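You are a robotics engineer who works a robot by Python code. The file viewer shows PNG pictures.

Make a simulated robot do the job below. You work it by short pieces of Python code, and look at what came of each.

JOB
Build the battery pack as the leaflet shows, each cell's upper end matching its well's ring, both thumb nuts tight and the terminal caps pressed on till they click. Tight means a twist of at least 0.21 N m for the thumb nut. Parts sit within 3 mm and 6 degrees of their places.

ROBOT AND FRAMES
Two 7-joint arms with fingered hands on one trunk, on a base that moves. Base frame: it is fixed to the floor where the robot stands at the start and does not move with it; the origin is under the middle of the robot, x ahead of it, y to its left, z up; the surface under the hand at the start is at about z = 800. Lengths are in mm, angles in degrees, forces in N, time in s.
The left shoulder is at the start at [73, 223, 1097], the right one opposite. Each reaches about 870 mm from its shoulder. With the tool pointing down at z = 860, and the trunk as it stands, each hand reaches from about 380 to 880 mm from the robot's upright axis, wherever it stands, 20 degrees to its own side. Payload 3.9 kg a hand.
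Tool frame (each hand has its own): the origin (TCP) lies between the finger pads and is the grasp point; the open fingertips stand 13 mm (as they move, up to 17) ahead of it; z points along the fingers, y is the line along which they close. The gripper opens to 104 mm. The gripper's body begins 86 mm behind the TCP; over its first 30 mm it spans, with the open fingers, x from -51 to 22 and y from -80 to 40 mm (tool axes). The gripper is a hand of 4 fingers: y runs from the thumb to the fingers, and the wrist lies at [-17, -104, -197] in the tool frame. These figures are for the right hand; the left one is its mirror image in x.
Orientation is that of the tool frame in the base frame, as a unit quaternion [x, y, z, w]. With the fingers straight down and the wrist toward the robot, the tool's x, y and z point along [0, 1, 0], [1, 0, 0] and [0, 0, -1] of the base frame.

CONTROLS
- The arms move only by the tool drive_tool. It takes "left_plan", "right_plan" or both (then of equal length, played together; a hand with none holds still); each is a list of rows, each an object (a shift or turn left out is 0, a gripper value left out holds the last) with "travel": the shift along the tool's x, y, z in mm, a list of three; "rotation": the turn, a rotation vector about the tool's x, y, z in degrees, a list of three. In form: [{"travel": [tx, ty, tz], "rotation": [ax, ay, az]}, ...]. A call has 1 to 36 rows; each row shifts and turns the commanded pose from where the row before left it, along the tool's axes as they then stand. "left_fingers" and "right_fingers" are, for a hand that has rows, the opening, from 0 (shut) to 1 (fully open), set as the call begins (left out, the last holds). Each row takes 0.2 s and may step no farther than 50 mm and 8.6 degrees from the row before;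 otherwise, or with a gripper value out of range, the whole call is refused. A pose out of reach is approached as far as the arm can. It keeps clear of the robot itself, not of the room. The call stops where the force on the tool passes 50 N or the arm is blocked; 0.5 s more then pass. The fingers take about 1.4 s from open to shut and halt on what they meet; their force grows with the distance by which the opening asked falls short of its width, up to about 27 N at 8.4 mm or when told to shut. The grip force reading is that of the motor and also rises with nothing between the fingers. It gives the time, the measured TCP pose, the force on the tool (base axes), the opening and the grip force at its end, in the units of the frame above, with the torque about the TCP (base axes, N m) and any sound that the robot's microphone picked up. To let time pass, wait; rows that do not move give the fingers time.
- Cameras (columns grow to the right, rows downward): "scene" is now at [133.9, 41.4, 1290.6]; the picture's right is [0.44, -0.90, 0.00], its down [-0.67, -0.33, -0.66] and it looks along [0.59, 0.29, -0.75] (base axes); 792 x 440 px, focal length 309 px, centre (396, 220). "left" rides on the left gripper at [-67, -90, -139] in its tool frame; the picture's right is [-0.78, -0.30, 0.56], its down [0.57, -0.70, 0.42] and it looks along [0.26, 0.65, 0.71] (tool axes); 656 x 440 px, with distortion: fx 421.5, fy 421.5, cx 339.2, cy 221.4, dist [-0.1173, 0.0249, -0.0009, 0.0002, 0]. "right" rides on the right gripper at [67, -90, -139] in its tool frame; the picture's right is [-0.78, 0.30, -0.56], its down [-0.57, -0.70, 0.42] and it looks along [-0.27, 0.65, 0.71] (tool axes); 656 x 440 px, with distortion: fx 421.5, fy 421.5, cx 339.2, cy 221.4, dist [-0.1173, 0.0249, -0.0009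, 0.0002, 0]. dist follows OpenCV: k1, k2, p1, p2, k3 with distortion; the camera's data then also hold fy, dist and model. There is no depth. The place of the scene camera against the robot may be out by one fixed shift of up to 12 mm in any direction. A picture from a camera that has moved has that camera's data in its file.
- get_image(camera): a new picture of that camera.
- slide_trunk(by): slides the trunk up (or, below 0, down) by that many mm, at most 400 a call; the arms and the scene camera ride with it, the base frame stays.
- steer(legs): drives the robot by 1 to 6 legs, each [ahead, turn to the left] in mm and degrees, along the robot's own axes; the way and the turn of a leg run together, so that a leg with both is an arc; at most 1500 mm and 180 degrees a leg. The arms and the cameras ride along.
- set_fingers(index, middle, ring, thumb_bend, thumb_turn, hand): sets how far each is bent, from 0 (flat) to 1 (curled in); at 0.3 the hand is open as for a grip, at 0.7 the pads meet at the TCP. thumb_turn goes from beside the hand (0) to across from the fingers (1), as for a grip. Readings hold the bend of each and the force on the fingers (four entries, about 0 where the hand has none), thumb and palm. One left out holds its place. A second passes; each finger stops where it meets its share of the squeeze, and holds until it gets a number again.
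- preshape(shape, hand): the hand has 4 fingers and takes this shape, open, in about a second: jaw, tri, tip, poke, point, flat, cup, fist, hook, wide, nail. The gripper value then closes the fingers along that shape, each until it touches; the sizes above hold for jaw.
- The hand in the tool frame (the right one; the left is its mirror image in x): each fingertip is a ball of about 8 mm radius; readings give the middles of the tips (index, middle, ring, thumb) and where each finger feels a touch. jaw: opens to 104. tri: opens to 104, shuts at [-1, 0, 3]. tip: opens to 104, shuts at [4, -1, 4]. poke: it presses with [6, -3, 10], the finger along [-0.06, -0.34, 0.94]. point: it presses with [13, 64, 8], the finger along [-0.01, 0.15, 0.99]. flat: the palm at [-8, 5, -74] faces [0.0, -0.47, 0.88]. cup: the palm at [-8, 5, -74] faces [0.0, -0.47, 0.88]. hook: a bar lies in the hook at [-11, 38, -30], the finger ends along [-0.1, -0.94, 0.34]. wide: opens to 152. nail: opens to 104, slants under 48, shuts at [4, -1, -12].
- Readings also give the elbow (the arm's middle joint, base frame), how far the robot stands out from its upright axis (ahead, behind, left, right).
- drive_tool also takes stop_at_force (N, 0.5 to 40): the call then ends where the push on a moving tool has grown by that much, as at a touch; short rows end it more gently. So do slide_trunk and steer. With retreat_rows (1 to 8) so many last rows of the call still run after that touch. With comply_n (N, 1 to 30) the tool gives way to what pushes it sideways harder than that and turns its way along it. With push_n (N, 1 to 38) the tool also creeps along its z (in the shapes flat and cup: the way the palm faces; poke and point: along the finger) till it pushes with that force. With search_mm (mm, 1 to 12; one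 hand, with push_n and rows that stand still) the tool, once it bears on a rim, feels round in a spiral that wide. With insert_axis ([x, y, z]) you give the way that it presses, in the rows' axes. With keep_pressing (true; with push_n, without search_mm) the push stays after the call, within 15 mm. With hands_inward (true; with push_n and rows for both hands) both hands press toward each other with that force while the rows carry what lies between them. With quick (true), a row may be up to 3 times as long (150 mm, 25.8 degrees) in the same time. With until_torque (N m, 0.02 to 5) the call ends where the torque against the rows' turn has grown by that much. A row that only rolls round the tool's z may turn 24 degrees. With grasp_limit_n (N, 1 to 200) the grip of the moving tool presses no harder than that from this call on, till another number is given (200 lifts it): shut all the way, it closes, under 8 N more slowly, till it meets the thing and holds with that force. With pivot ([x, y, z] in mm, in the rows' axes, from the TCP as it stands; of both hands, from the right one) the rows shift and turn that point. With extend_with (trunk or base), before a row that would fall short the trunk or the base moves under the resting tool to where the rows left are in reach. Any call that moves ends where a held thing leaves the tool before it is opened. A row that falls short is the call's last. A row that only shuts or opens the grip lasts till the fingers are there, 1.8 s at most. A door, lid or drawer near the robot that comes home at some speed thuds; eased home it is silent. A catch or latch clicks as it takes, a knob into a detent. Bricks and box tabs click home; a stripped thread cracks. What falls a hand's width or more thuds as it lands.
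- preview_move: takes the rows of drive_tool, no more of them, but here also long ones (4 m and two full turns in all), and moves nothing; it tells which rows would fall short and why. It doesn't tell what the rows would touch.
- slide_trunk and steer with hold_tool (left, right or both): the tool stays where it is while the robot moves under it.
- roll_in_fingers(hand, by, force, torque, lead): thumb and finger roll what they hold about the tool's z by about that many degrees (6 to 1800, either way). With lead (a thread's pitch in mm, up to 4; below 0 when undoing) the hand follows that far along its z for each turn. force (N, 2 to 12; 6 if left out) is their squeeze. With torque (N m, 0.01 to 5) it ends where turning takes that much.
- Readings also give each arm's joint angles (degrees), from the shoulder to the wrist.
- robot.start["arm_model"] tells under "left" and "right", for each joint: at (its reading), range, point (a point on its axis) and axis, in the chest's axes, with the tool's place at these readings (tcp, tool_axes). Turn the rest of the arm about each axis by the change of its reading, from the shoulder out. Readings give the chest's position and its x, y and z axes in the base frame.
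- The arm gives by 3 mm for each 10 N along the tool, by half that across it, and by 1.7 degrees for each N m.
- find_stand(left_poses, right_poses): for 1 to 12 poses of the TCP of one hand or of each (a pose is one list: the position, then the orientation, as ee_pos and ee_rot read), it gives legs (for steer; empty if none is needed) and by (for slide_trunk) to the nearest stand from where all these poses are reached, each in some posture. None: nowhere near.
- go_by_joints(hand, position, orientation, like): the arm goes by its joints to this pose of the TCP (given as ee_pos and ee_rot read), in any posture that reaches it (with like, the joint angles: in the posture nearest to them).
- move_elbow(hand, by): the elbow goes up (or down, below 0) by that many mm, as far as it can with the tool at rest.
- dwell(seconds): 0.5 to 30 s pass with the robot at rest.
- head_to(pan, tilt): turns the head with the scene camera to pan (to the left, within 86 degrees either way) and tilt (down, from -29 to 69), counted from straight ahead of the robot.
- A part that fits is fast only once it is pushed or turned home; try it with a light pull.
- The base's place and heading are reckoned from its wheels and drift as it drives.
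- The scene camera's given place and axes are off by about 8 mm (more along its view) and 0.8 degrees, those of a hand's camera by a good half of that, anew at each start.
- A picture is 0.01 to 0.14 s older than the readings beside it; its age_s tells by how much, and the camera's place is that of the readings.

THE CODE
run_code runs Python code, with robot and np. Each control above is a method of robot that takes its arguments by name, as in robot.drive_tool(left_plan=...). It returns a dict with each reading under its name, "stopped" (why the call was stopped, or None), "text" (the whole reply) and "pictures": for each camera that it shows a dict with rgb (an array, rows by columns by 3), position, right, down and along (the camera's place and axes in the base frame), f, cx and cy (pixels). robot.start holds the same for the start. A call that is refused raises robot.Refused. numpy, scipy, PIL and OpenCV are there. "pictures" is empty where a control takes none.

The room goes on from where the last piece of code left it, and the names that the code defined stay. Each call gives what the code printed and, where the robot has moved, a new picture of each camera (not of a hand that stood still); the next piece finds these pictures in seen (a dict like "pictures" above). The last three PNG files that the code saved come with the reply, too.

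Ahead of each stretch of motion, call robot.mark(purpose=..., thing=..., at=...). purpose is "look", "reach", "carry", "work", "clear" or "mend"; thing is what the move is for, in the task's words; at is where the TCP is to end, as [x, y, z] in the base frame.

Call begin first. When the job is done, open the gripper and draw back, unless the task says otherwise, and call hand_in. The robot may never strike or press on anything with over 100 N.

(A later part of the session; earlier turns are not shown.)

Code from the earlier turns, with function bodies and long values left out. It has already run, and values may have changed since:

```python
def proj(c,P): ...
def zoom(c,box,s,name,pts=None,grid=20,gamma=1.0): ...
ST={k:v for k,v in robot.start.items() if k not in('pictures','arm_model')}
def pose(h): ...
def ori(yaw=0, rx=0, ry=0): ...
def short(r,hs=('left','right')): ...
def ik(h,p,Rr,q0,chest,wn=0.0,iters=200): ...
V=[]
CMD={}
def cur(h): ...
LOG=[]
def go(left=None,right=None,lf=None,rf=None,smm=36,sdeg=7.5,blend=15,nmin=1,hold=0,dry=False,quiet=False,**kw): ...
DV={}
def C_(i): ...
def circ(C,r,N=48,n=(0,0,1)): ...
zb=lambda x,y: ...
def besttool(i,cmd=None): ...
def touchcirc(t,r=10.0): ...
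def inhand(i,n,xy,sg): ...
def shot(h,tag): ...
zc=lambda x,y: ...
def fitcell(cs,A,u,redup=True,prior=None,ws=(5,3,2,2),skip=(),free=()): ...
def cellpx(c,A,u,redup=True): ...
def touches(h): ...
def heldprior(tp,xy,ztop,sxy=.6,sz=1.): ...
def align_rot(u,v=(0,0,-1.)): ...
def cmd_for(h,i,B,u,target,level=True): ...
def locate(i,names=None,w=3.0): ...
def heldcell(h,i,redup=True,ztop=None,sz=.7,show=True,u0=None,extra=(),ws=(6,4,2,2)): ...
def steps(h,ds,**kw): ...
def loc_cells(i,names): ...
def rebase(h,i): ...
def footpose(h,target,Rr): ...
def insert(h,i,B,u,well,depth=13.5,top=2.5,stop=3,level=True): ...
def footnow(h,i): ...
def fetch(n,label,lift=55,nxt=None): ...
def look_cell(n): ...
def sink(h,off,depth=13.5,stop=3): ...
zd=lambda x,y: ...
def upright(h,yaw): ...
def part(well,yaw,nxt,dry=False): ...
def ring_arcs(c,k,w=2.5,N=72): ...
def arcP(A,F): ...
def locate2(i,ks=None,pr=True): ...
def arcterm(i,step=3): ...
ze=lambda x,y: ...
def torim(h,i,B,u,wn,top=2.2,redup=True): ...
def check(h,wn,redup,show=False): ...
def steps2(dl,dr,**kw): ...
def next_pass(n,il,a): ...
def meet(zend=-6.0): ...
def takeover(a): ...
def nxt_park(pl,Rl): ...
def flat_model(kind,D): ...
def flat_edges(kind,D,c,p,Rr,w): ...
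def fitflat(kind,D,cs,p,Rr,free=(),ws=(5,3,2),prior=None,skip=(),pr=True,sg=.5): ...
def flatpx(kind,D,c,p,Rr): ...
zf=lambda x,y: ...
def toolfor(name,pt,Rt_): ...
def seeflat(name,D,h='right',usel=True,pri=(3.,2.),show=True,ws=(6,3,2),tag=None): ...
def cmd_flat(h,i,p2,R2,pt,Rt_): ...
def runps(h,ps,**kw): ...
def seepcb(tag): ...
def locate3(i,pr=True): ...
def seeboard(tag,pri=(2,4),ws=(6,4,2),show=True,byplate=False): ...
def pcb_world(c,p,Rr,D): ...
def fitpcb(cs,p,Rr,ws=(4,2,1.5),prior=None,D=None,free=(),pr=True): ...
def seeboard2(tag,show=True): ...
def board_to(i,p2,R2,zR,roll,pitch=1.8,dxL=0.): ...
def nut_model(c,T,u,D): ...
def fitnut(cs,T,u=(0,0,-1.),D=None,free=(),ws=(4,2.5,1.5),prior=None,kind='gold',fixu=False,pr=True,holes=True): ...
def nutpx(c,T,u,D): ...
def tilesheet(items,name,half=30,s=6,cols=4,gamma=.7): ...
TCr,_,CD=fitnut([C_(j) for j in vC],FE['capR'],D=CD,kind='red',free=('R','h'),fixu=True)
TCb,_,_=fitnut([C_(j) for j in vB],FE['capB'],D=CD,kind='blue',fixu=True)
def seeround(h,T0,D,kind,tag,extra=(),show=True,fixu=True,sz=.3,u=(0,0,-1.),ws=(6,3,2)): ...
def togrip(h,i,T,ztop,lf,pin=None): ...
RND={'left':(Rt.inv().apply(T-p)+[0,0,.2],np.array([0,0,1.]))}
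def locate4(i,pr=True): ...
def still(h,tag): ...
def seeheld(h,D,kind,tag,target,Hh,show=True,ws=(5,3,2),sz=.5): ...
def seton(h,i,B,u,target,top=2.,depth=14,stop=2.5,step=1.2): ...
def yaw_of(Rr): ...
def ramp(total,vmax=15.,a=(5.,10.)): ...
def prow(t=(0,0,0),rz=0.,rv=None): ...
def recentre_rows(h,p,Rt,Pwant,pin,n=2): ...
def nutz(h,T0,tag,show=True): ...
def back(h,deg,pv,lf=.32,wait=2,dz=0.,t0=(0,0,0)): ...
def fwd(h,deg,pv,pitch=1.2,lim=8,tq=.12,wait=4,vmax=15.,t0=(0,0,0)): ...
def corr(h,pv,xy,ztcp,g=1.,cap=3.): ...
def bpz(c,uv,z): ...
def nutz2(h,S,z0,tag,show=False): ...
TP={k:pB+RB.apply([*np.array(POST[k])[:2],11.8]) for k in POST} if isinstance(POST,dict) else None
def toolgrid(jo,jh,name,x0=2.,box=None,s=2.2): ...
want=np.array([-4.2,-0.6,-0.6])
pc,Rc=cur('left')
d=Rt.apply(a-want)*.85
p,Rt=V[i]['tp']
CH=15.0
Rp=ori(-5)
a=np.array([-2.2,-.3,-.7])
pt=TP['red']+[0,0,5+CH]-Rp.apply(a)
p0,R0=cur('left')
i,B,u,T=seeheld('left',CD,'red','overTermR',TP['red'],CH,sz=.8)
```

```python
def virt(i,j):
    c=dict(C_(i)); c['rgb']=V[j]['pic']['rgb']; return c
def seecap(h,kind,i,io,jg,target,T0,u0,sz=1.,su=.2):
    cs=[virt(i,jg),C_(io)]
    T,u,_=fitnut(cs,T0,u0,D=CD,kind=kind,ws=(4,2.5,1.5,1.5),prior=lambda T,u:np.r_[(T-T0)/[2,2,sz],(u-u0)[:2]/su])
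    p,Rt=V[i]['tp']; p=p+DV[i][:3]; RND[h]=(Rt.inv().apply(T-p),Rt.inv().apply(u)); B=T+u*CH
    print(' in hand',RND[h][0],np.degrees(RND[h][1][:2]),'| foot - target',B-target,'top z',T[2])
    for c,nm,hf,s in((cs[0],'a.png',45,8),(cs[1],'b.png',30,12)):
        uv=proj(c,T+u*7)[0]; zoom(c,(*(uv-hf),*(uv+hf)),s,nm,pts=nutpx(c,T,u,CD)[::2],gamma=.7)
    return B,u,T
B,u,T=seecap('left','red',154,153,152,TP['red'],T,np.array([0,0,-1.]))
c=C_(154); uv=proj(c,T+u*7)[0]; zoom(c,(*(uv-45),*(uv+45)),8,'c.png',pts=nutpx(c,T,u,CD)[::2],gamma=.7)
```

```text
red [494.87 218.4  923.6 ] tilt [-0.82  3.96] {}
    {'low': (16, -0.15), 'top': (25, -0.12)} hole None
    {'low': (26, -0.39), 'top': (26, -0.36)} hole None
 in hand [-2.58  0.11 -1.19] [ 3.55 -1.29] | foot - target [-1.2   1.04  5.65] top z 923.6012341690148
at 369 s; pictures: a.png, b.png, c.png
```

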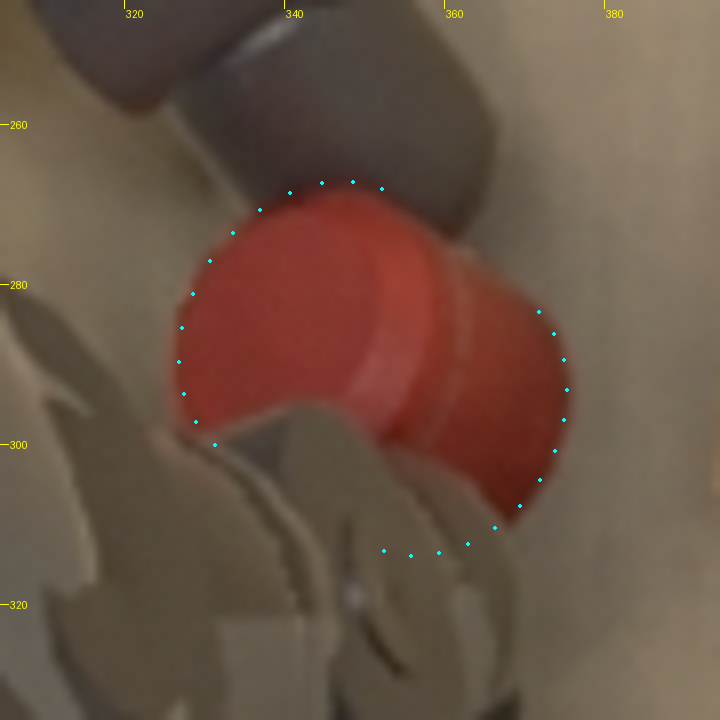

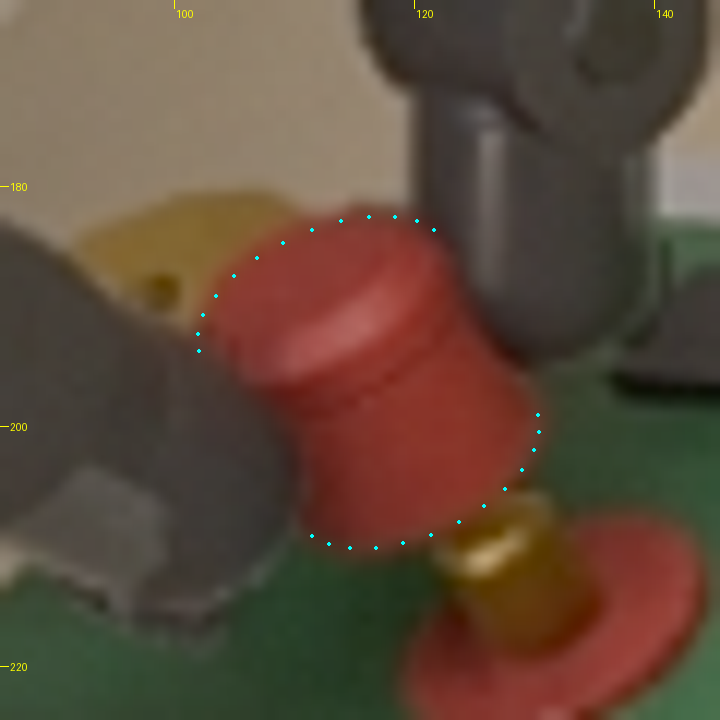

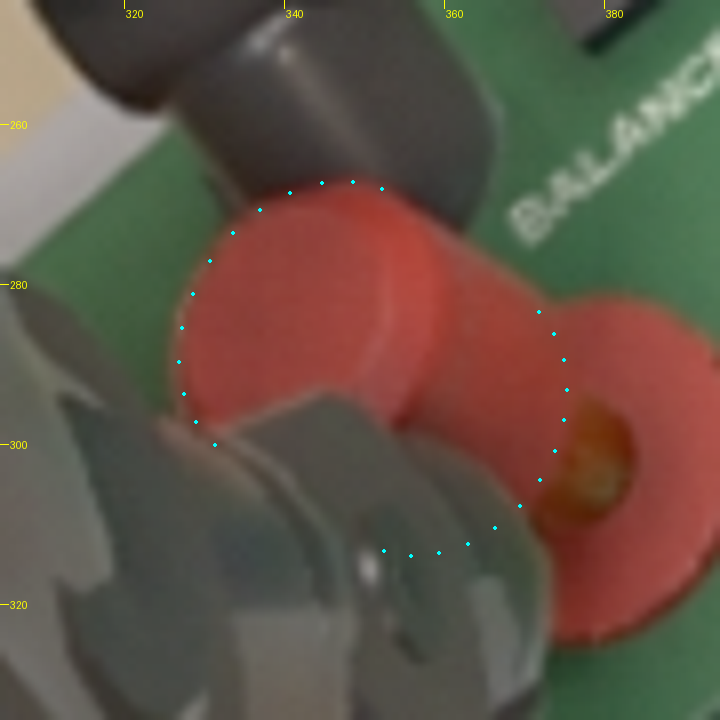

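```python
u2=u*.85+np.array([0,0,-.15]); u2/=np.linalg.norm(u2)
t=cmd_for('left',154,B,u2,TP['red']+[0,0,2.0])
r=go(left=[t],smm=3,sdeg=2.5,nmin=2,hold=1,quiet=True)
io=still('right','overTermR2'); locate4(io); i=shot('left','overTermR2'); locate4(i)
p,Rt=V[i]['tp']; p=p+DV[i][:3]
B,u,T=seecap('left','red',i,io,152,TP['red'],p+Rt.apply(RND['left'][0]),Rt.apply(RND['left'][1]))
c=C_(i); uv=proj(c,T+u*7)[0]; zoom(c,(*(uv-45),*(uv+45)),8,'c.png',pts=nutpx(c,T,u,CD)[::2],gamma=.7)
```

```text
left 3 rows; off target [-0.69  0.56  0.47] [ 0.24 -0.3   0.14]
view 155 right overTermR2
 by stack 52 72 [ 0.59 -0.75 -0.39 -0.1  -0.01  0.04]
view 156 left overTermR2
 tool [496.52 220.8  918.76] [-2.98 -0.94 -4.84]
 by stack 48 61 [ 1.1   0.34 -0.33 -0.08 -0.03  0.16]
red [497.82 218.83 919.5 ] tilt [-0.46 -0.06] {}
    {'low': (16, -0.12), 'top': (25, -0.25)} hole None
    {'low': (17, -0.59), 'top': (26, -0.08)} hole None
 in hand [-2.33  0.41 -0.94] [ 2.84 -1.51] | foot - target [1.84 0.41 1.52] top z 919.5032910734226
at 370 s; pictures: scene, left, a.png, b.png, c.png
```

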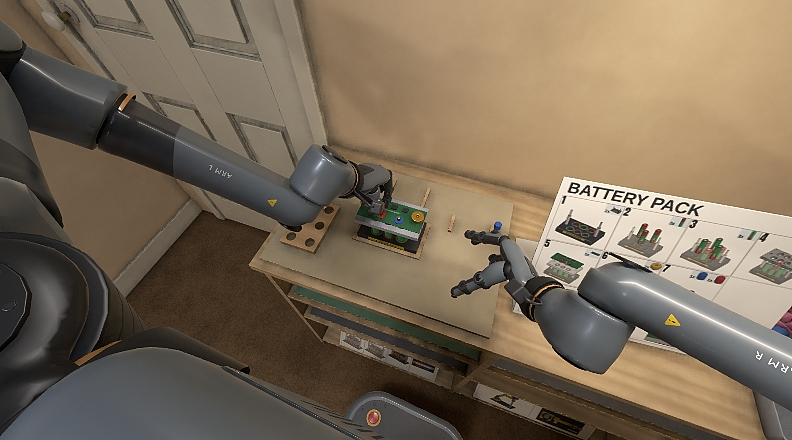

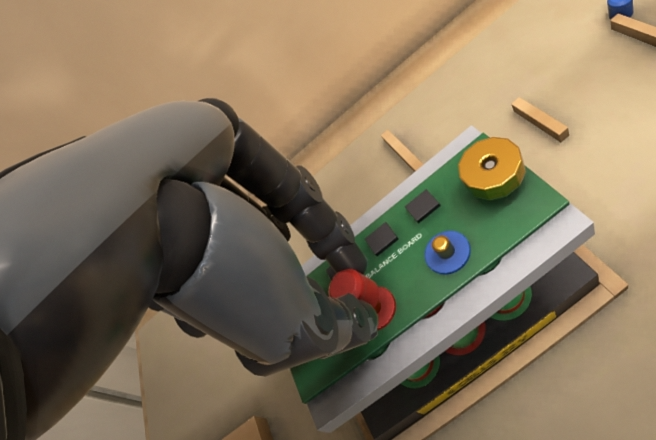

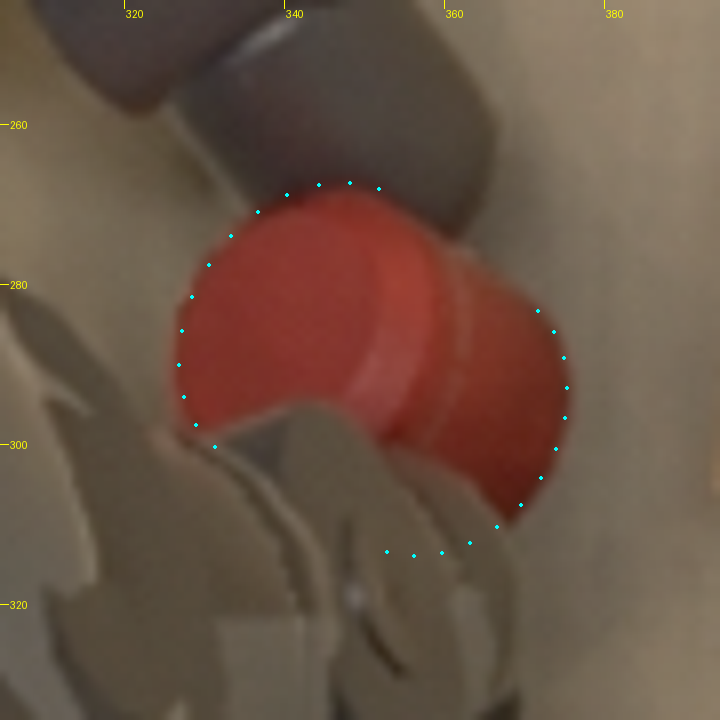

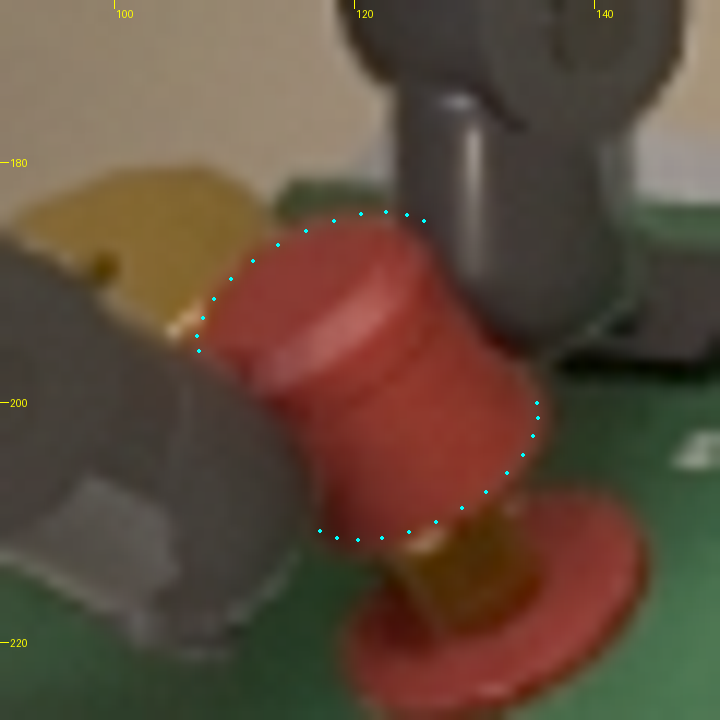

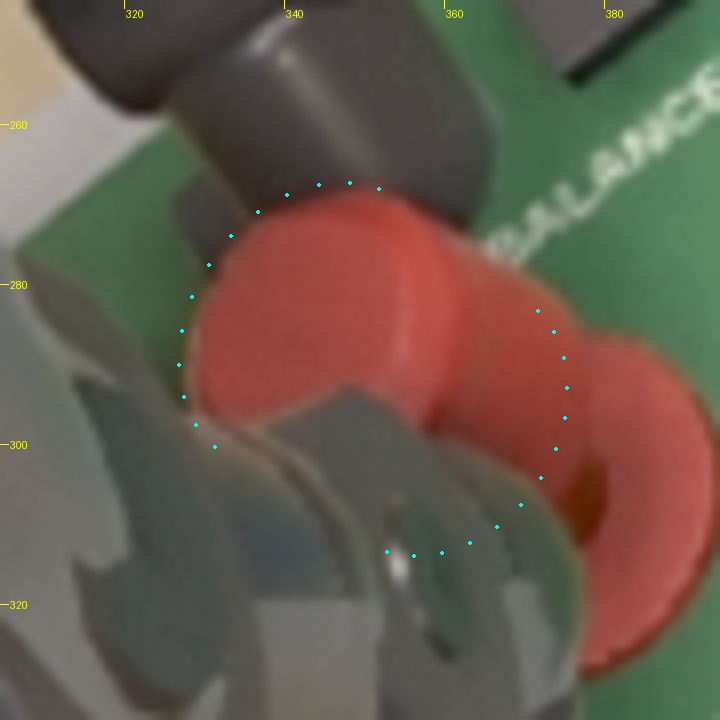

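```python
short(LOG[-1],['left'])
def seecap2(h,kind,i,io,target,T0,u0,sz=1.,su=.05):
    cs=[C_(i),C_(io)]
    T,u,_=fitnut(cs,T0,u0,D=CD,kind=kind,ws=(4,2.5,1.5,1.5),prior=lambda T,u:np.r_[(T-T0)/[2,2,sz],(u-u0)[:2]/su])
    p,Rt=V[i]['tp']; p=p+DV[i][:3]; RND[h]=(Rt.inv().apply(T-p),Rt.inv().apply(u)); B=T+u*CH
    print(' in hand',RND[h][0],np.degrees(RND[h][1][:2]),'| foot - target',B-target,'top z',T[2])
    for c,nm,hf,s in((cs[0],'a.png',45,8),(cs[1],'b.png',30,12)):
        uv=proj(c,T+u*7)[0]; zoom(c,(*(uv-hf),*(uv+hf)),s,nm,pts=nutpx(c,T,u,CD)[::2],gamma=.7)
    return B,u,T
B,u,T=seecap2('left','red',i,io,TP['red'],T,u)
c=C_(io); uv=proj(c,T+u*7)[0]; zoom(c,(*(uv-30),*(uv+30)),12,'c.png',pts=np.vstack([proj(c,circ(TP['red']-[0,0,10],10.75,24)),proj(c,circ(TP['red']-[0,0,10],4,12))]),gamma=.7)
```

```text
t 369.7 stopped: None
  left [496.7, 220.9, 919.0] rot [-3.03 -1.26 -4.83] F [-0.2, 0.1, -0.4] T [0.02, 0.0, 0.02] w 10.7 gf 13.9
    tips [[-8.5, 10.9, 4.0], [11.0, -1.9, -56.7], [29.8, -4.4, -64.5], [-1.5, -14.9, 2.6]] ff [13.7, 0.0, 0.0, 0.1, 13.4, 0.0] q [79.2, 83.5, -122.6, 126.1, 6.6, -36.3, 108.3] elbow [223.9, 469.8, 1327.7]
  | left_touch: [[-5.4, 6.3, 3.7], -, -, [-2.2, -9.5, 3.8]]
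  | left joints allow a turn about the tool's z of: [360.0, -100.0]
  chest [1.3, 0.7, 1276.0]
red [496.6  218.04 920.09] tilt [ 4.2  -2.54] {}
    {'low': (5, -0.4), 'top': (23, -0.07)} hole None
    {'low': (16, -0.58), 'top': (26, -0.21)} hole None
 in hand [-3.25 -0.72 -1.5 ] [0.76 3.34] | foot - target [ 1.84 -1.03  2.16] top z 920.0896243204588
at 370 s; pictures: a.png, b.png, c.png
```

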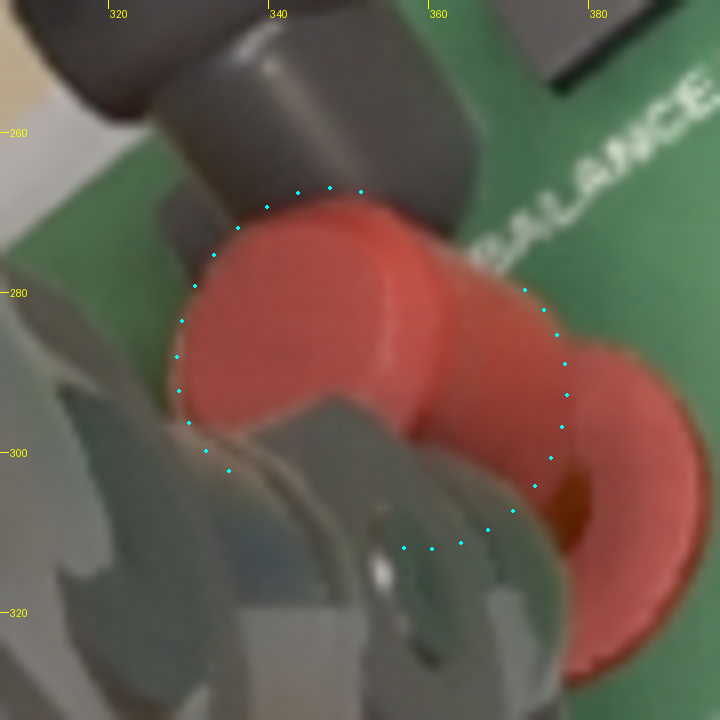

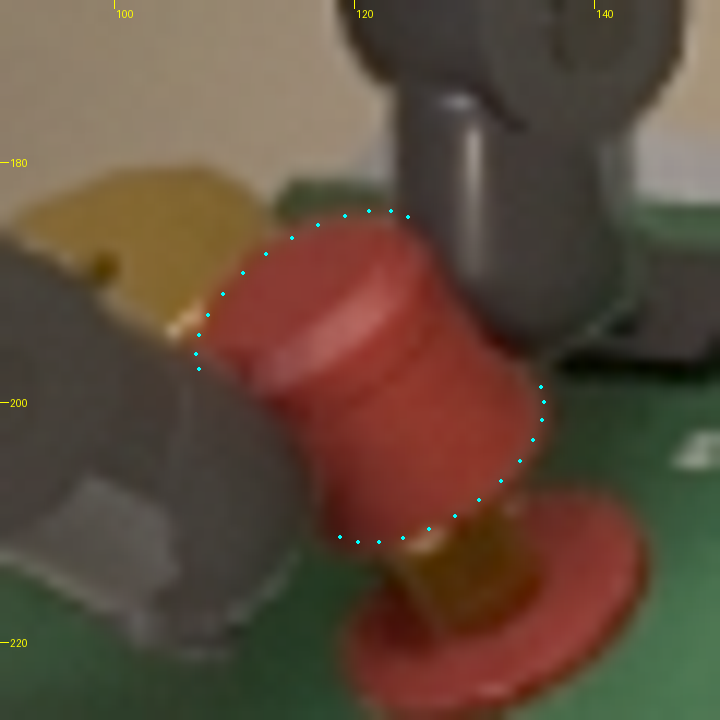

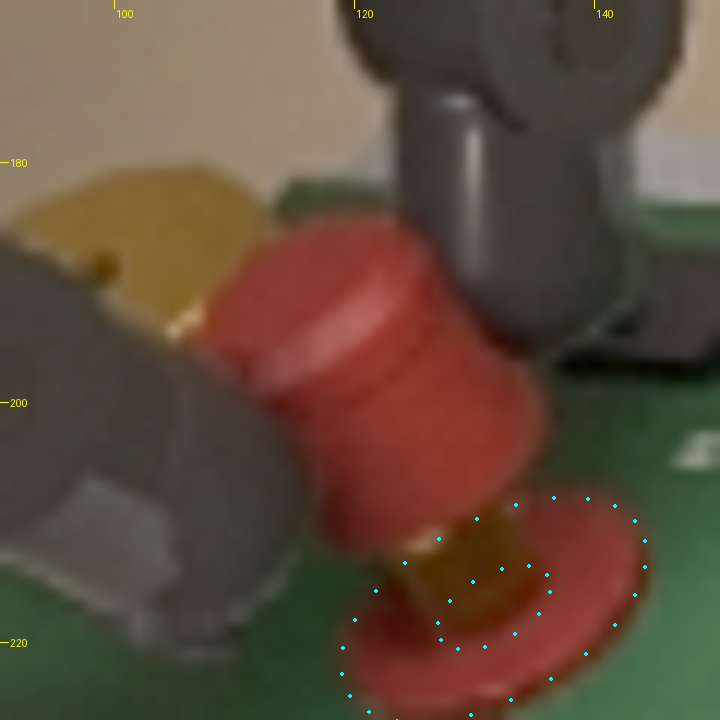

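```python
B2=TP['red']+np.array([1.8,-.6,1.9]); u2=np.array([np.radians(1.5),np.radians(-1.),-1.]); u2/=np.linalg.norm(u2)
r=seton('left',i,B2,u2,TP['red'],top=1.5,depth=12,stop=3.,step=1.0)
io=still('right','onTermR'); locate4(io); CMD['left']=None; i=shot('left','onTermR'); locate4(i)
p,Rt=V[i]['tp']; p=p+DV[i][:3]
B,u,T=seecap2('left','red',i,io,TP['red'],p+Rt.apply(RND['left'][0]),np.array([0,0,-1.]))
```

```text
off target [-2.27 -1.65  8.73]
t 372.4 stopped: stopped in row 11 (left hand): the force on the tool changed by as much as was asked; the commanded pose now lies on the row's line, as far along as the tool got
  left [493.6, 219.1, 913.9] rot [-2.75 -0.12 -5.03] F [1.4, -0.6, 2.0] T [-0.01, -0.01, 0.0] w 10.6 gf 14.2
    tips [[-8.5, 10.9, 4.0], [11.0, -1.9, -56.7], [29.8, -4.4, -64.5], [1.0, -15.4, 2.7]] ff [14.2, 0.0, 0.0, 0.0, 13.3, 0.0] q [79.4, 82.6, -122.8, 125.9, 8.4, -36.6, 107.3] elbow [225.2, 471.5, 1326.9]
  | left_touch: [[-6.2, 7.1, 3.5], -, -, [-0.6, -9.7, 2.0]]
  | left joints allow a turn about the tool's z of: [360.0, -100.0]
  | stopped in row 11 (left hand): the force on the tool changed by as much as was asked; the commanded pose now lies on the row's line, as far along as the tool got
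  chest [1.1, 0.7, 1275.9]
view 157 right onTermR
 by stack 50 71 [ 0.52 -0.76 -0.33 -0.09 -0.01  0.03]
view 158 left onTermR
 tool [494.34 219.27 914.59] [-2.65  0.11 -4.89]
 by stack 45 58 [ 0.87  0.43 -0.67 -0.06  0.    0.15]
red [494.27 217.07 916.91] tilt [3.2 4.6] {}
    {'top': (23, 0.08)} hole None
    {'low': (8, -0.31), 'top': (24, -0.05)} hole None
 in hand [-2.84 -0.71 -2.86] [7.49 2.79] | foot - target [-0.75 -0.13 -1.01] top z 916.9105184420073
at 372 s; pictures: scene, left, a.png, b.png
```

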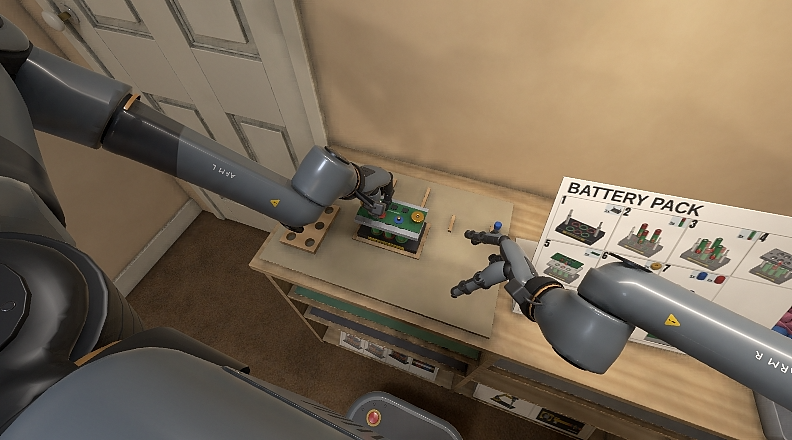

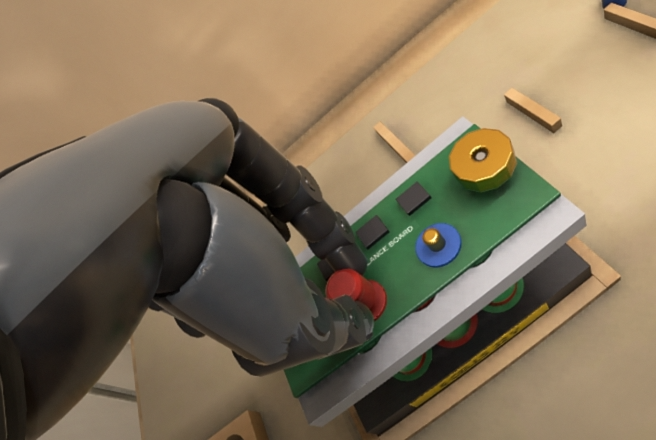

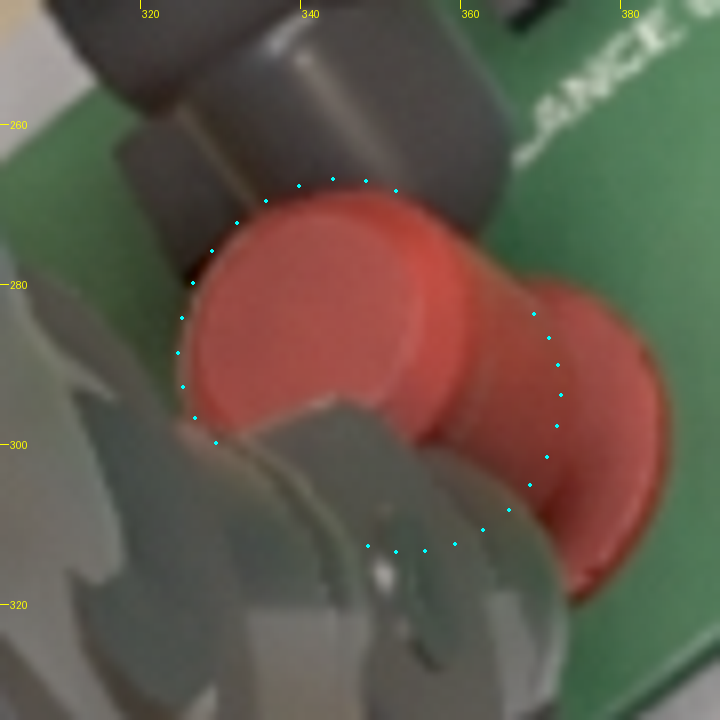

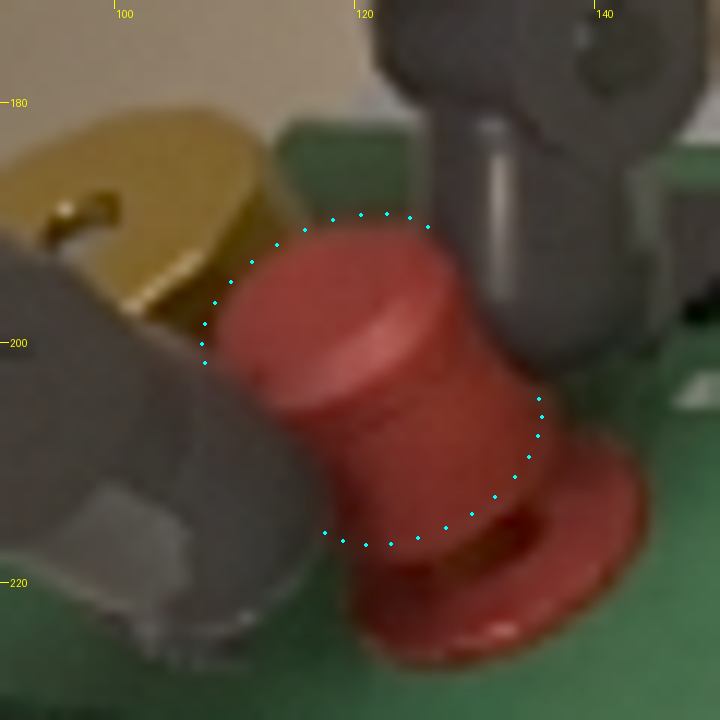

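```python
robot.mark(purpose='work',thing='red terminal cap',at=[494.5,219.5,907])
CMD['left']=None
r=steps('left',[(.7,0,0),(0,0,0)]+[(0,0,-.8)]*15,left_fingers=0.,grasp_limit_n=22,stop_at_force=18)
io=still('right','pressR'); locate4(io); CMD['left']=None; i=shot('left','pressR'); locate4(i)
def capover(i,io,P,ztop):
    for c,nm,hf,s in((C_(i),'a.png',45,8),(C_(io),'b.png',30,12)):
        T=np.r_[P[:2],ztop]; uv=proj(c,T-[0,0,7])[0]; zoom(c,(*(uv-hf),*(uv+hf)),s,nm,pts=nutpx(c,T,np.array([0,0,-1.]),CD)[::2],gamma=.7)
capover(i,io,TP['red'],908.)
```

```text
off target [2.1 1.1 3.6]
t 376.1 stopped: None
  left [496.4, 220.2, 905.5] rot [-2.75 -0.28 -4.86] F [1.1, 1.4, 8.5] T [-0.03, -0.02, -0.01] w 10.7 gf 22.5
    tips [[-7.5, 9.9, 3.3], [11.0, -1.9, -56.7], [29.8, -4.4, -64.5], [0.5, -13.8, 2.1]] ff [23.2, 0.1, 0.0, 0.1, 22.5, 0.0] q [77.5, 81.6, -121.9, 124.4, 6.7, -36.4, 108.5] elbow [227.5, 469.0, 1315.4]
  | left_touch: [[-6.2, 6.8, 3.4], -, -, [-1.8, -9.1, 1.6]]
  | left joints allow a turn about the tool's z of: [360.0, -100.0]
  | heard: snap
  chest [-1.0, -1.8, 1276.2]
view 159 right pressR
 by stack 47 70 [ 0.36 -0.71 -0.33 -0.09 -0.01  0.04]
view 160 left pressR
 tool [495.9  219.99 904.81] [-2.73 -0.09 -4.8 ]
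 by stack 44 55 [ 0.46  0.29  0.09 -0.06  0.    0.15]
at 376 s; pictures: scene, left, a.png, b.png
```

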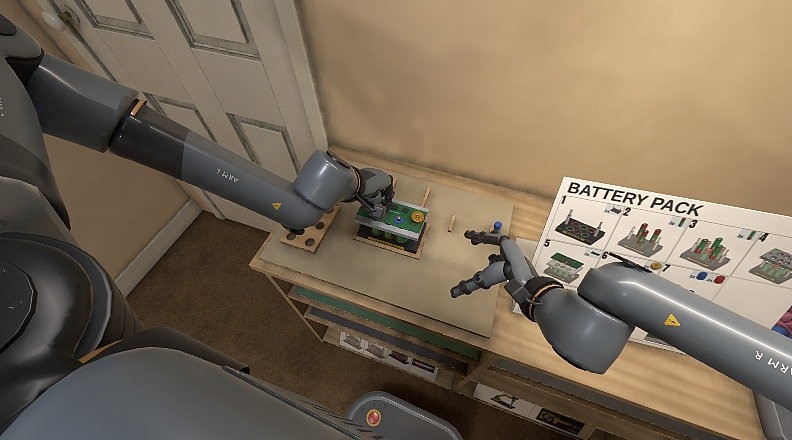

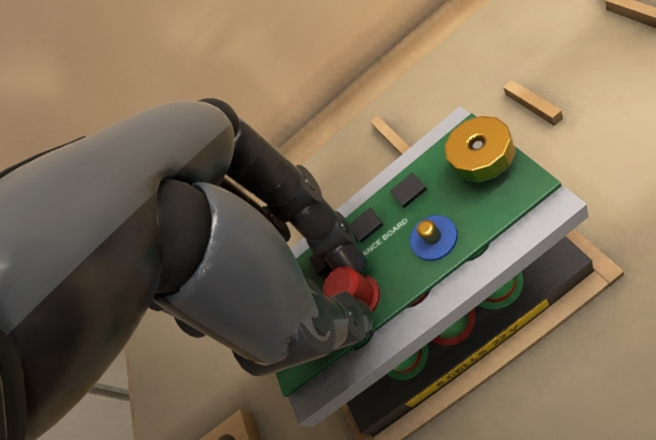

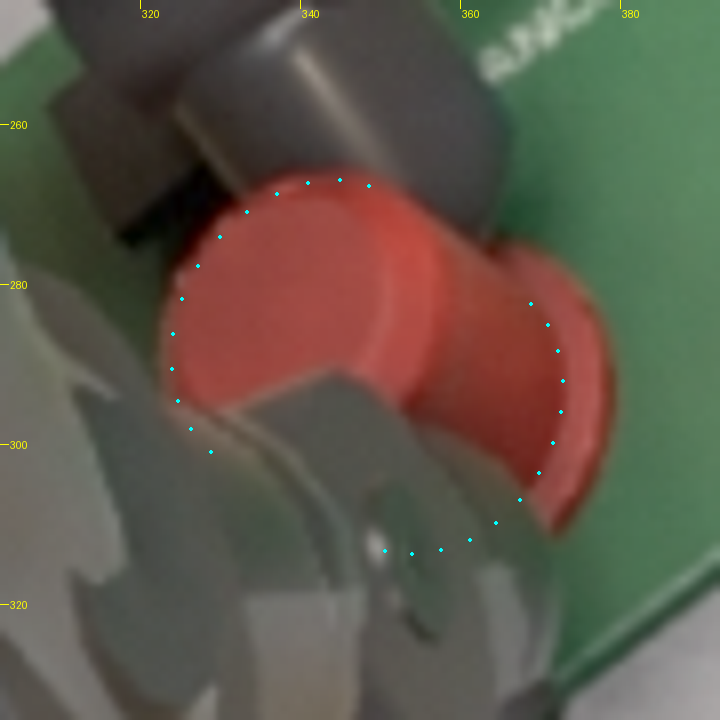

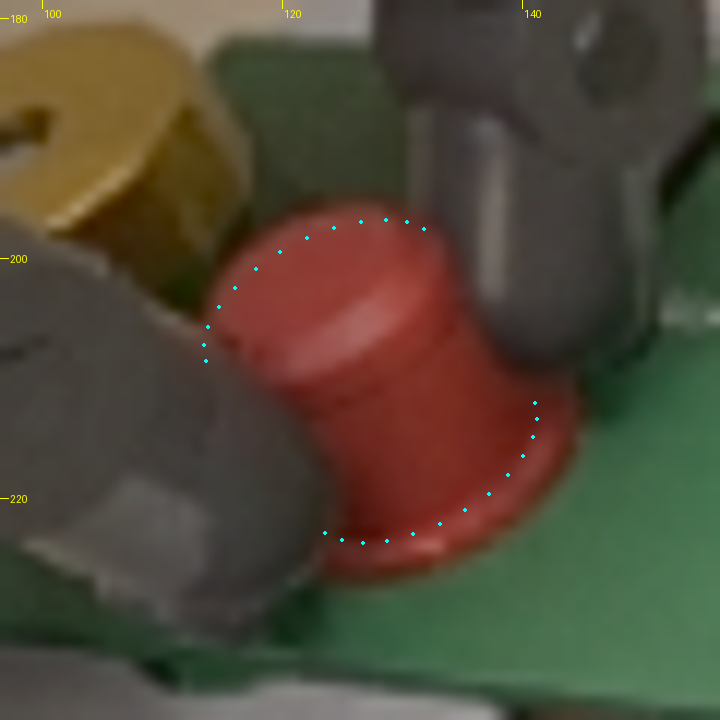

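```python
CMD['left']=(pose('left')[0]-np.array([2.1,1.1,3.6]),pose('left')[1])
r=steps('left',[(0,0,1.6),(0,0,1.4),(0,0,.9),(0,0,.6)]+[(0,0,0)]*3)
print(r.get('left_mean force'))
io=still('right','pullR'); locate4(io); i=shot('left','pullR'); locate4(i); capover(i,io,TP['red'],908.3)
```

```text
off target [ 1.9  1.5 -1.3]
t 377.6 stopped: None
  left [496.2, 220.6, 905.1] rot [-2.68 -0.04 -5.03] F [2.3, 0.9, 0.7] T [-0.01, 0.01, -0.01] w 10.6 gf 21.8
    tips [[-7.3, 11.5, 4.6], [11.0, -1.9, -56.7], [29.8, -4.4, -64.5], [0.5, -13.8, 2.1]] ff [23.4, 0.0, 0.0, 0.0, 21.0, 0.0] q [77.7, 81.8, -122.0, 124.7, 7.2, -36.5, 108.1] elbow [231.8, 470.4, 1321.5]
  | left_touch: [[-6.1, 7.3, 2.5], -, -, [-0.8, -9.1, 1.8]]
  | left joints allow a turn about the tool's z of: [360.0, -100.0]
  chest [1.5, -0.9, 1275.9]
[2.11, 0.45, 0.61]
view 161 right pullR
 by stack 46 69 [ 0.88 -0.77 -0.41 -0.09 -0.02  0.01]
view 162 left pullR
 tool [494.97 220.08 905.56] [-2.67  0.16 -4.82]
 by stack 44 56 [ 1.08  0.19  0.14 -0.07 -0.02  0.14]
at 378 s; pictures: scene, a.png, b.png
```

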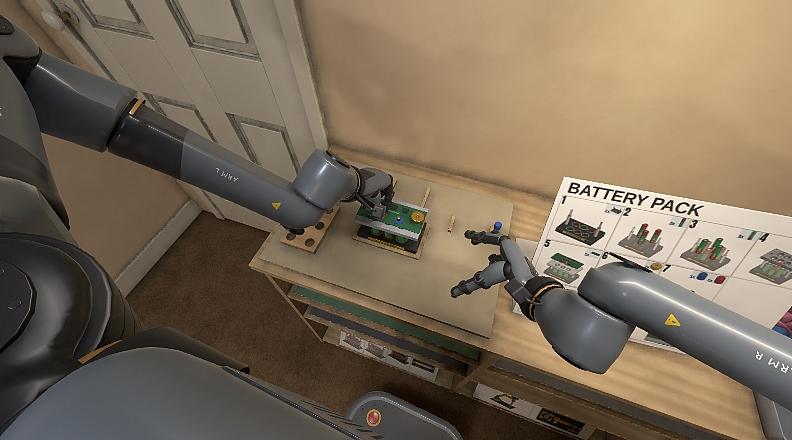

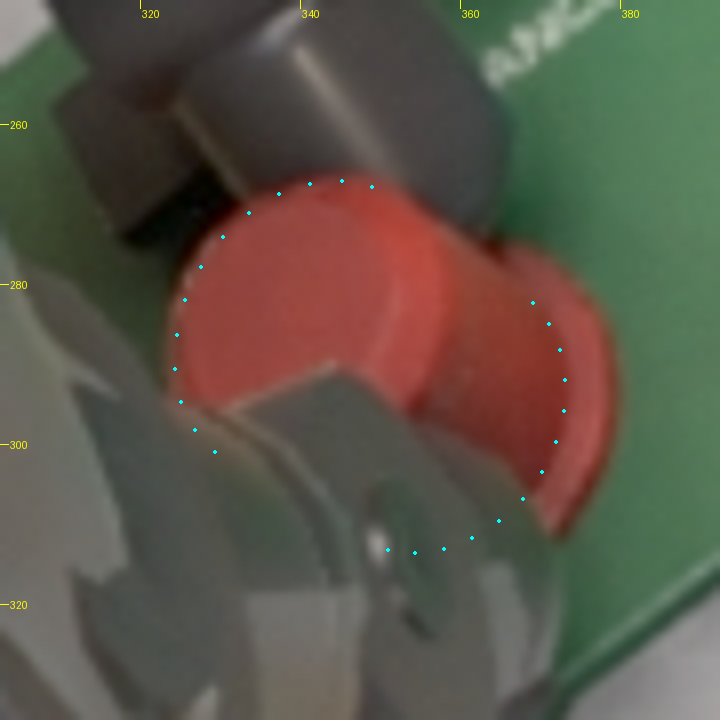

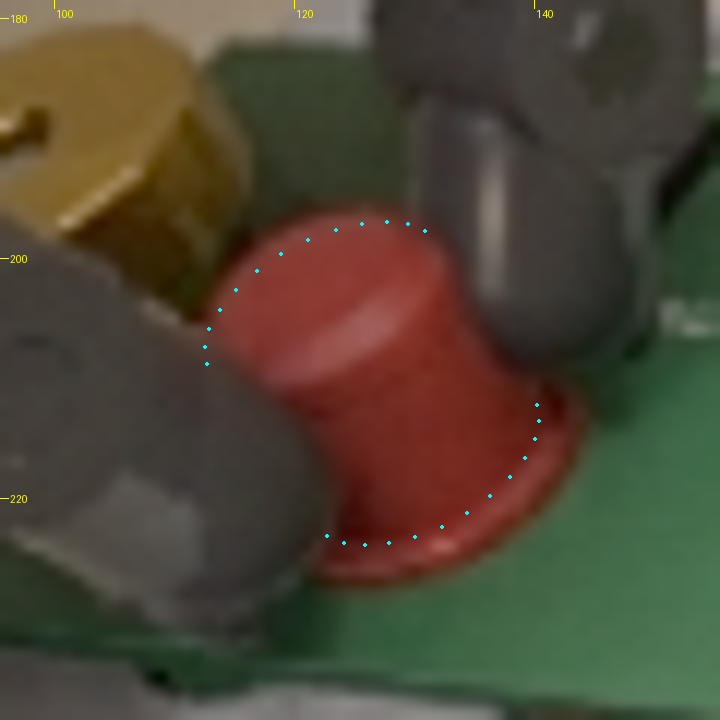

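```python
r=steps('left',[(-.3,0,.8),(-.2,0,.5)]+[(0,0,0)]*3)
print(r.get('left_mean force'))
io=still('right','pullR2'); locate4(io); i=shot('left','pullR2'); locate4(i); capover(i,io,TP['red'],908.3)
```

```text
off target [ 1.   1.3 -0.7]
t 378.7 stopped: None
  left [494.8, 220.4, 907.0] rot [-2.68  0.13 -5.03] F [1.2, 0.3, -1.4] T [-0.02, -0.01, -0.02] w 10.7 gf 22.2
    tips [[-7.3, 11.5, 4.6], [11.0, -1.9, -56.7], [29.8, -4.4, -64.5], [-1.2, -14.7, 1.8]] ff [23.3, 0.0, 0.1, 0.1, 20.2, 0.0] q [77.8, 81.9, -122.0, 125.0, 7.4, -36.6, 107.8] elbow [231.8, 470.4, 1321.5]
  | left_touch: [[-5.9, 7.0, 3.2], -, -, [-2.4, -9.2, 2.1]]
  | left joints allow a turn about the tool's z of: [360.0, -100.0]
  chest [1.7, -0.8, 1275.9]
[2.26, 1.19, -2.59]
view 163 right pullR2
 by stack 47 69 [ 1.02 -0.6  -0.44 -0.09 -0.01  0.01]
view 164 left pullR2
 tool [494.43 219.69 907.02] [-2.6   0.21 -4.83]
 by stack 44 55 [ 1.31  0.6  -0.71 -0.05 -0.    0.14]
at 379 s; pictures: scene, a.png, b.png
```

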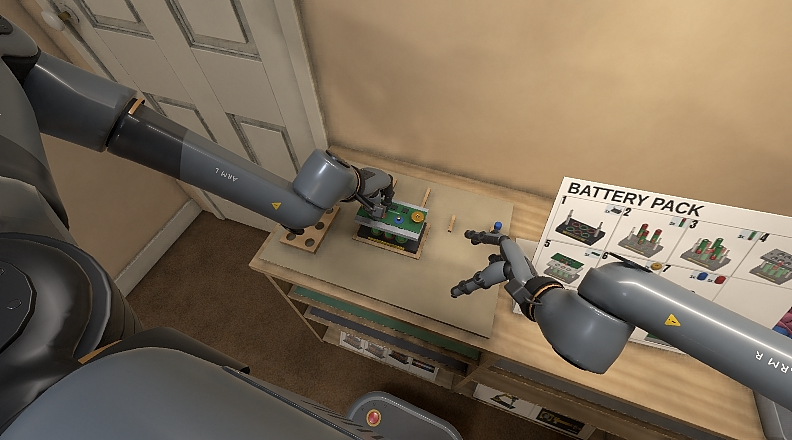

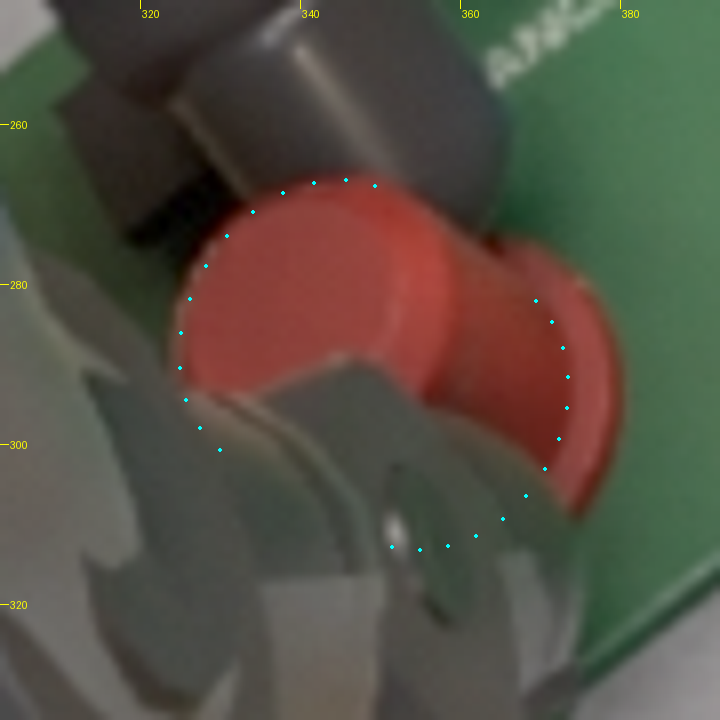

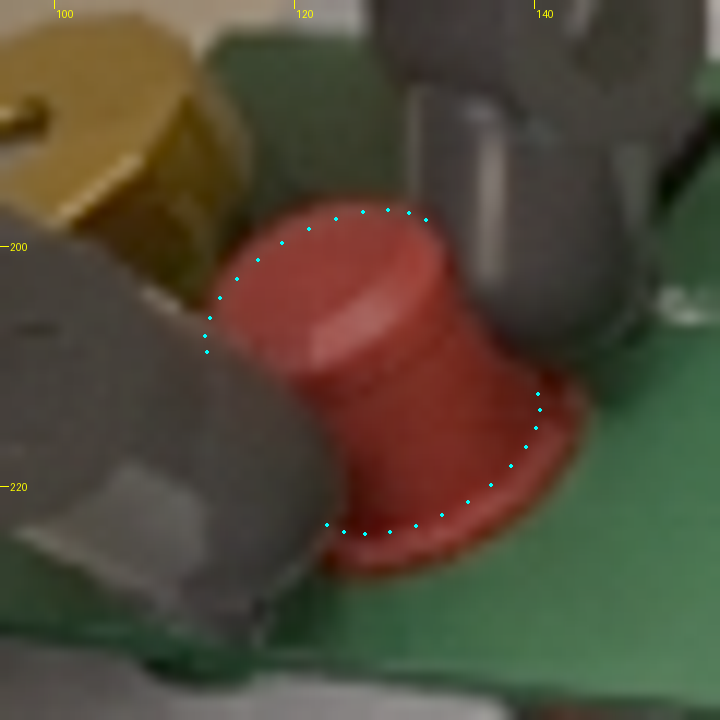

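```python
c=C_(132); zoom(c,(490,0,656,130),6,'a.png',pts=nutpx(c,np.array(TCb),np.array([0,0,-1.]),CD)[::3],gamma=.8)
c=C_(146); zoom(c,(20,290,350,440),3,'b.png',gamma=.8)
c=C_(127); zoom(c,(40,310,240,440),5,'c.png',gamma=.8)
```

```text
at 379 s; pictures: a.png, b.png, c.png
```

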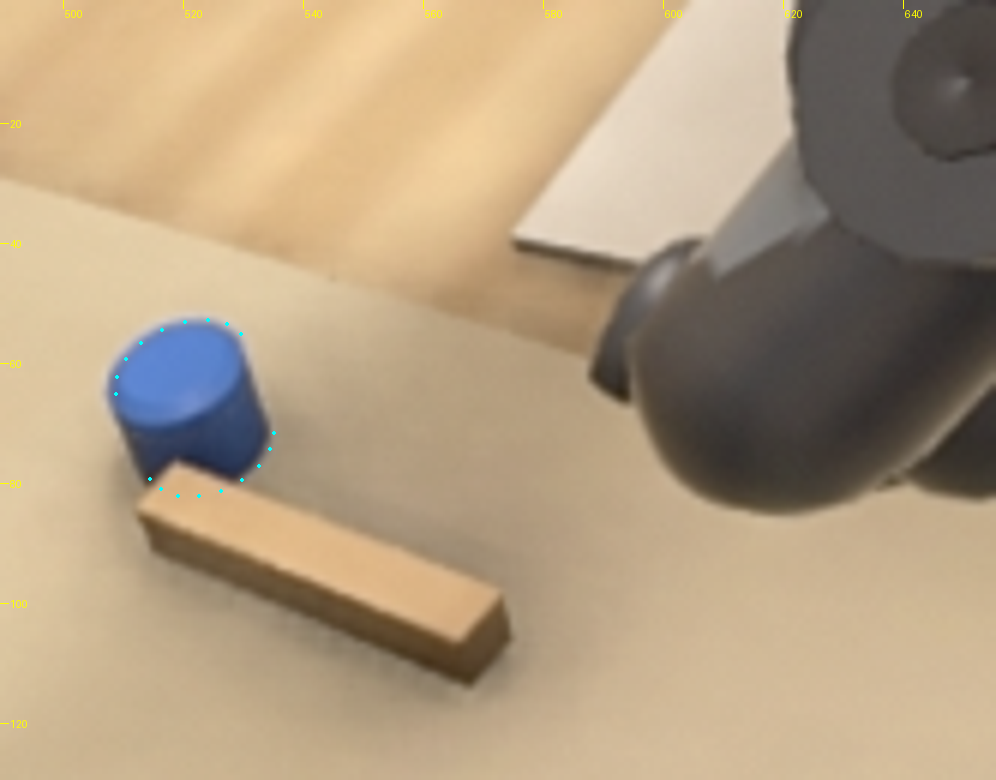

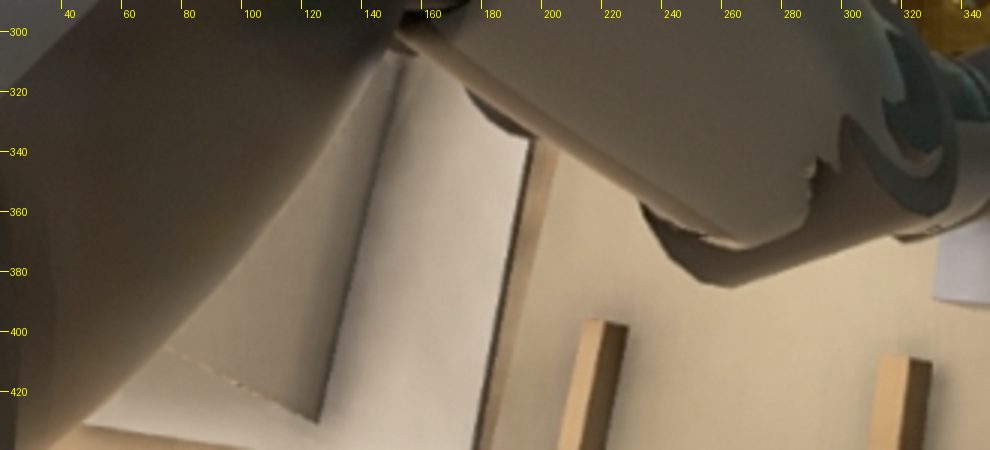

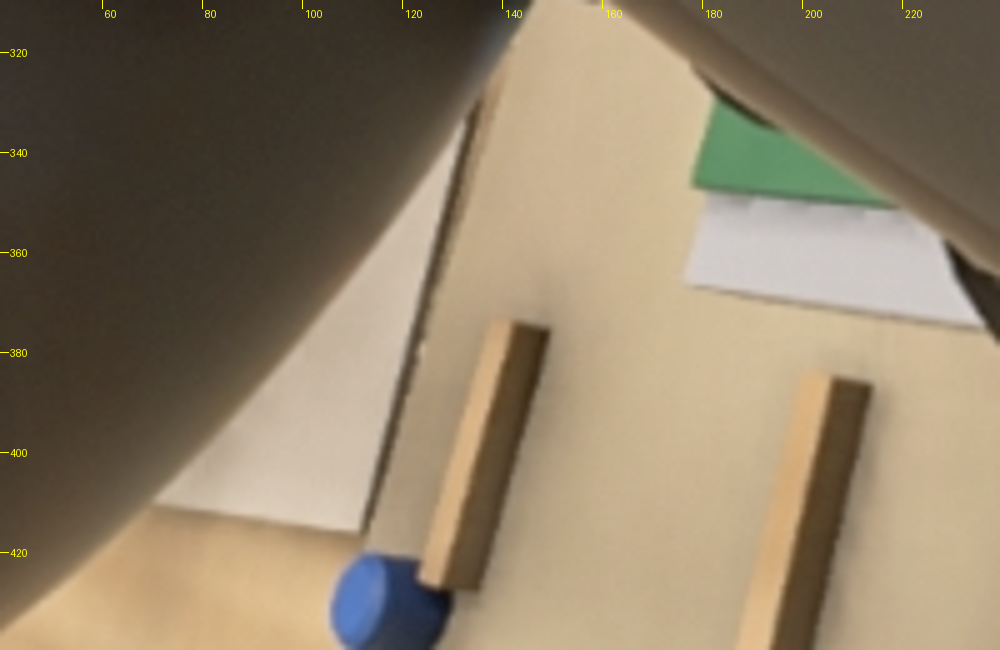

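```python
c=C_(132)
for uv,z in (((518.7,76.2),820.4),((512.3,84.5),820.4),((514.8,91.2),812.4),((573,98.3),820.4),((566,106.3),820.4),((574.6,39),815)): print(uv,bpz(c,uv,z))
c=C_(127)
for uv,z in (((123,425.5),820.4),((127.3,426.5),820.4),((135.5,427.5),812.4),((111.5,416),815)): print(uv,bpz(c,uv,z))
Tb,_,_=fitnut([C_(132),C_(136),C_(127)],np.array(TCb),D=CD,kind='blue',fixu=True,ws=(4,2.5,1.5),prior=lambda T,u:np.r_[(T-TCb)/[3,3,.3]])
q=np.array(ST['left_joint angles'])
for yw in (-20,-40,-60,-75,-90,-110):
    q,e,m,el=ik('left',[620,-36,828],ori(yw),q,[0,0,1277]); print(yw,q.round(0),round(e,2),round(m,1),el.round(0))
```

```text
(518.7, 76.2) [616.46 -28.85 820.4 ]
(512.3, 84.5) [615.21 -20.74 820.4 ]
(514.8, 91.2) [615.58 -20.82 812.4 ]
(573, 98.3) [568.64 -31.01 820.4 ]
(566, 106.3) [568.15 -23.68 820.4 ]
(574.6, 39) [607.69 -77.52 815.  ]
(123, 425.5) [612.86 -31.33 820.4 ]
(127.3, 426.5) [612.08 -23.66 820.4 ]
(135.5, 427.5) [611.99 -23.   812.4 ]
(111.5, 416) [610.89 -66.71 815.  ]
blue [619.93 -35.35 828.56] tilt [0. 0.] {}
    {'low': (12, 0.64), 'top': (26, 0.19)} hole None
    {'low': (11, 0.44), 'top': (26, 0.09)} hole None
    {'low': (11, 0.86), 'top': (20, -0.33)} hole None
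-20 [ 47.  22. -72.  75.  22. -50.  58.] 0.0 45.2 [ 305.  274. 1101.]
-40 [ 46.  23. -66.  75.  37. -43.  26.] 0.0 46.0 [ 302.  280. 1100.]
-60 [ 50.  23. -64.  70.  62. -42. -10.] 0.0 45.8 [ 316.  275. 1115.]
-75 [ 53.  19. -60.  61.  78. -48. -38.] 0.0 42.4 [ 326.  255. 1124.]
-90 [ 58.  13. -57.  47.  89. -58. -63.] 0.0 36.0 [ 338.  217. 1140.]
-110 [ 66.   1. -49.  21.  91. -70. -93.] 10.47 18.7 [ 345.  147. 1172.]
at 379 s; pictures: none, as the robot has not moved
```

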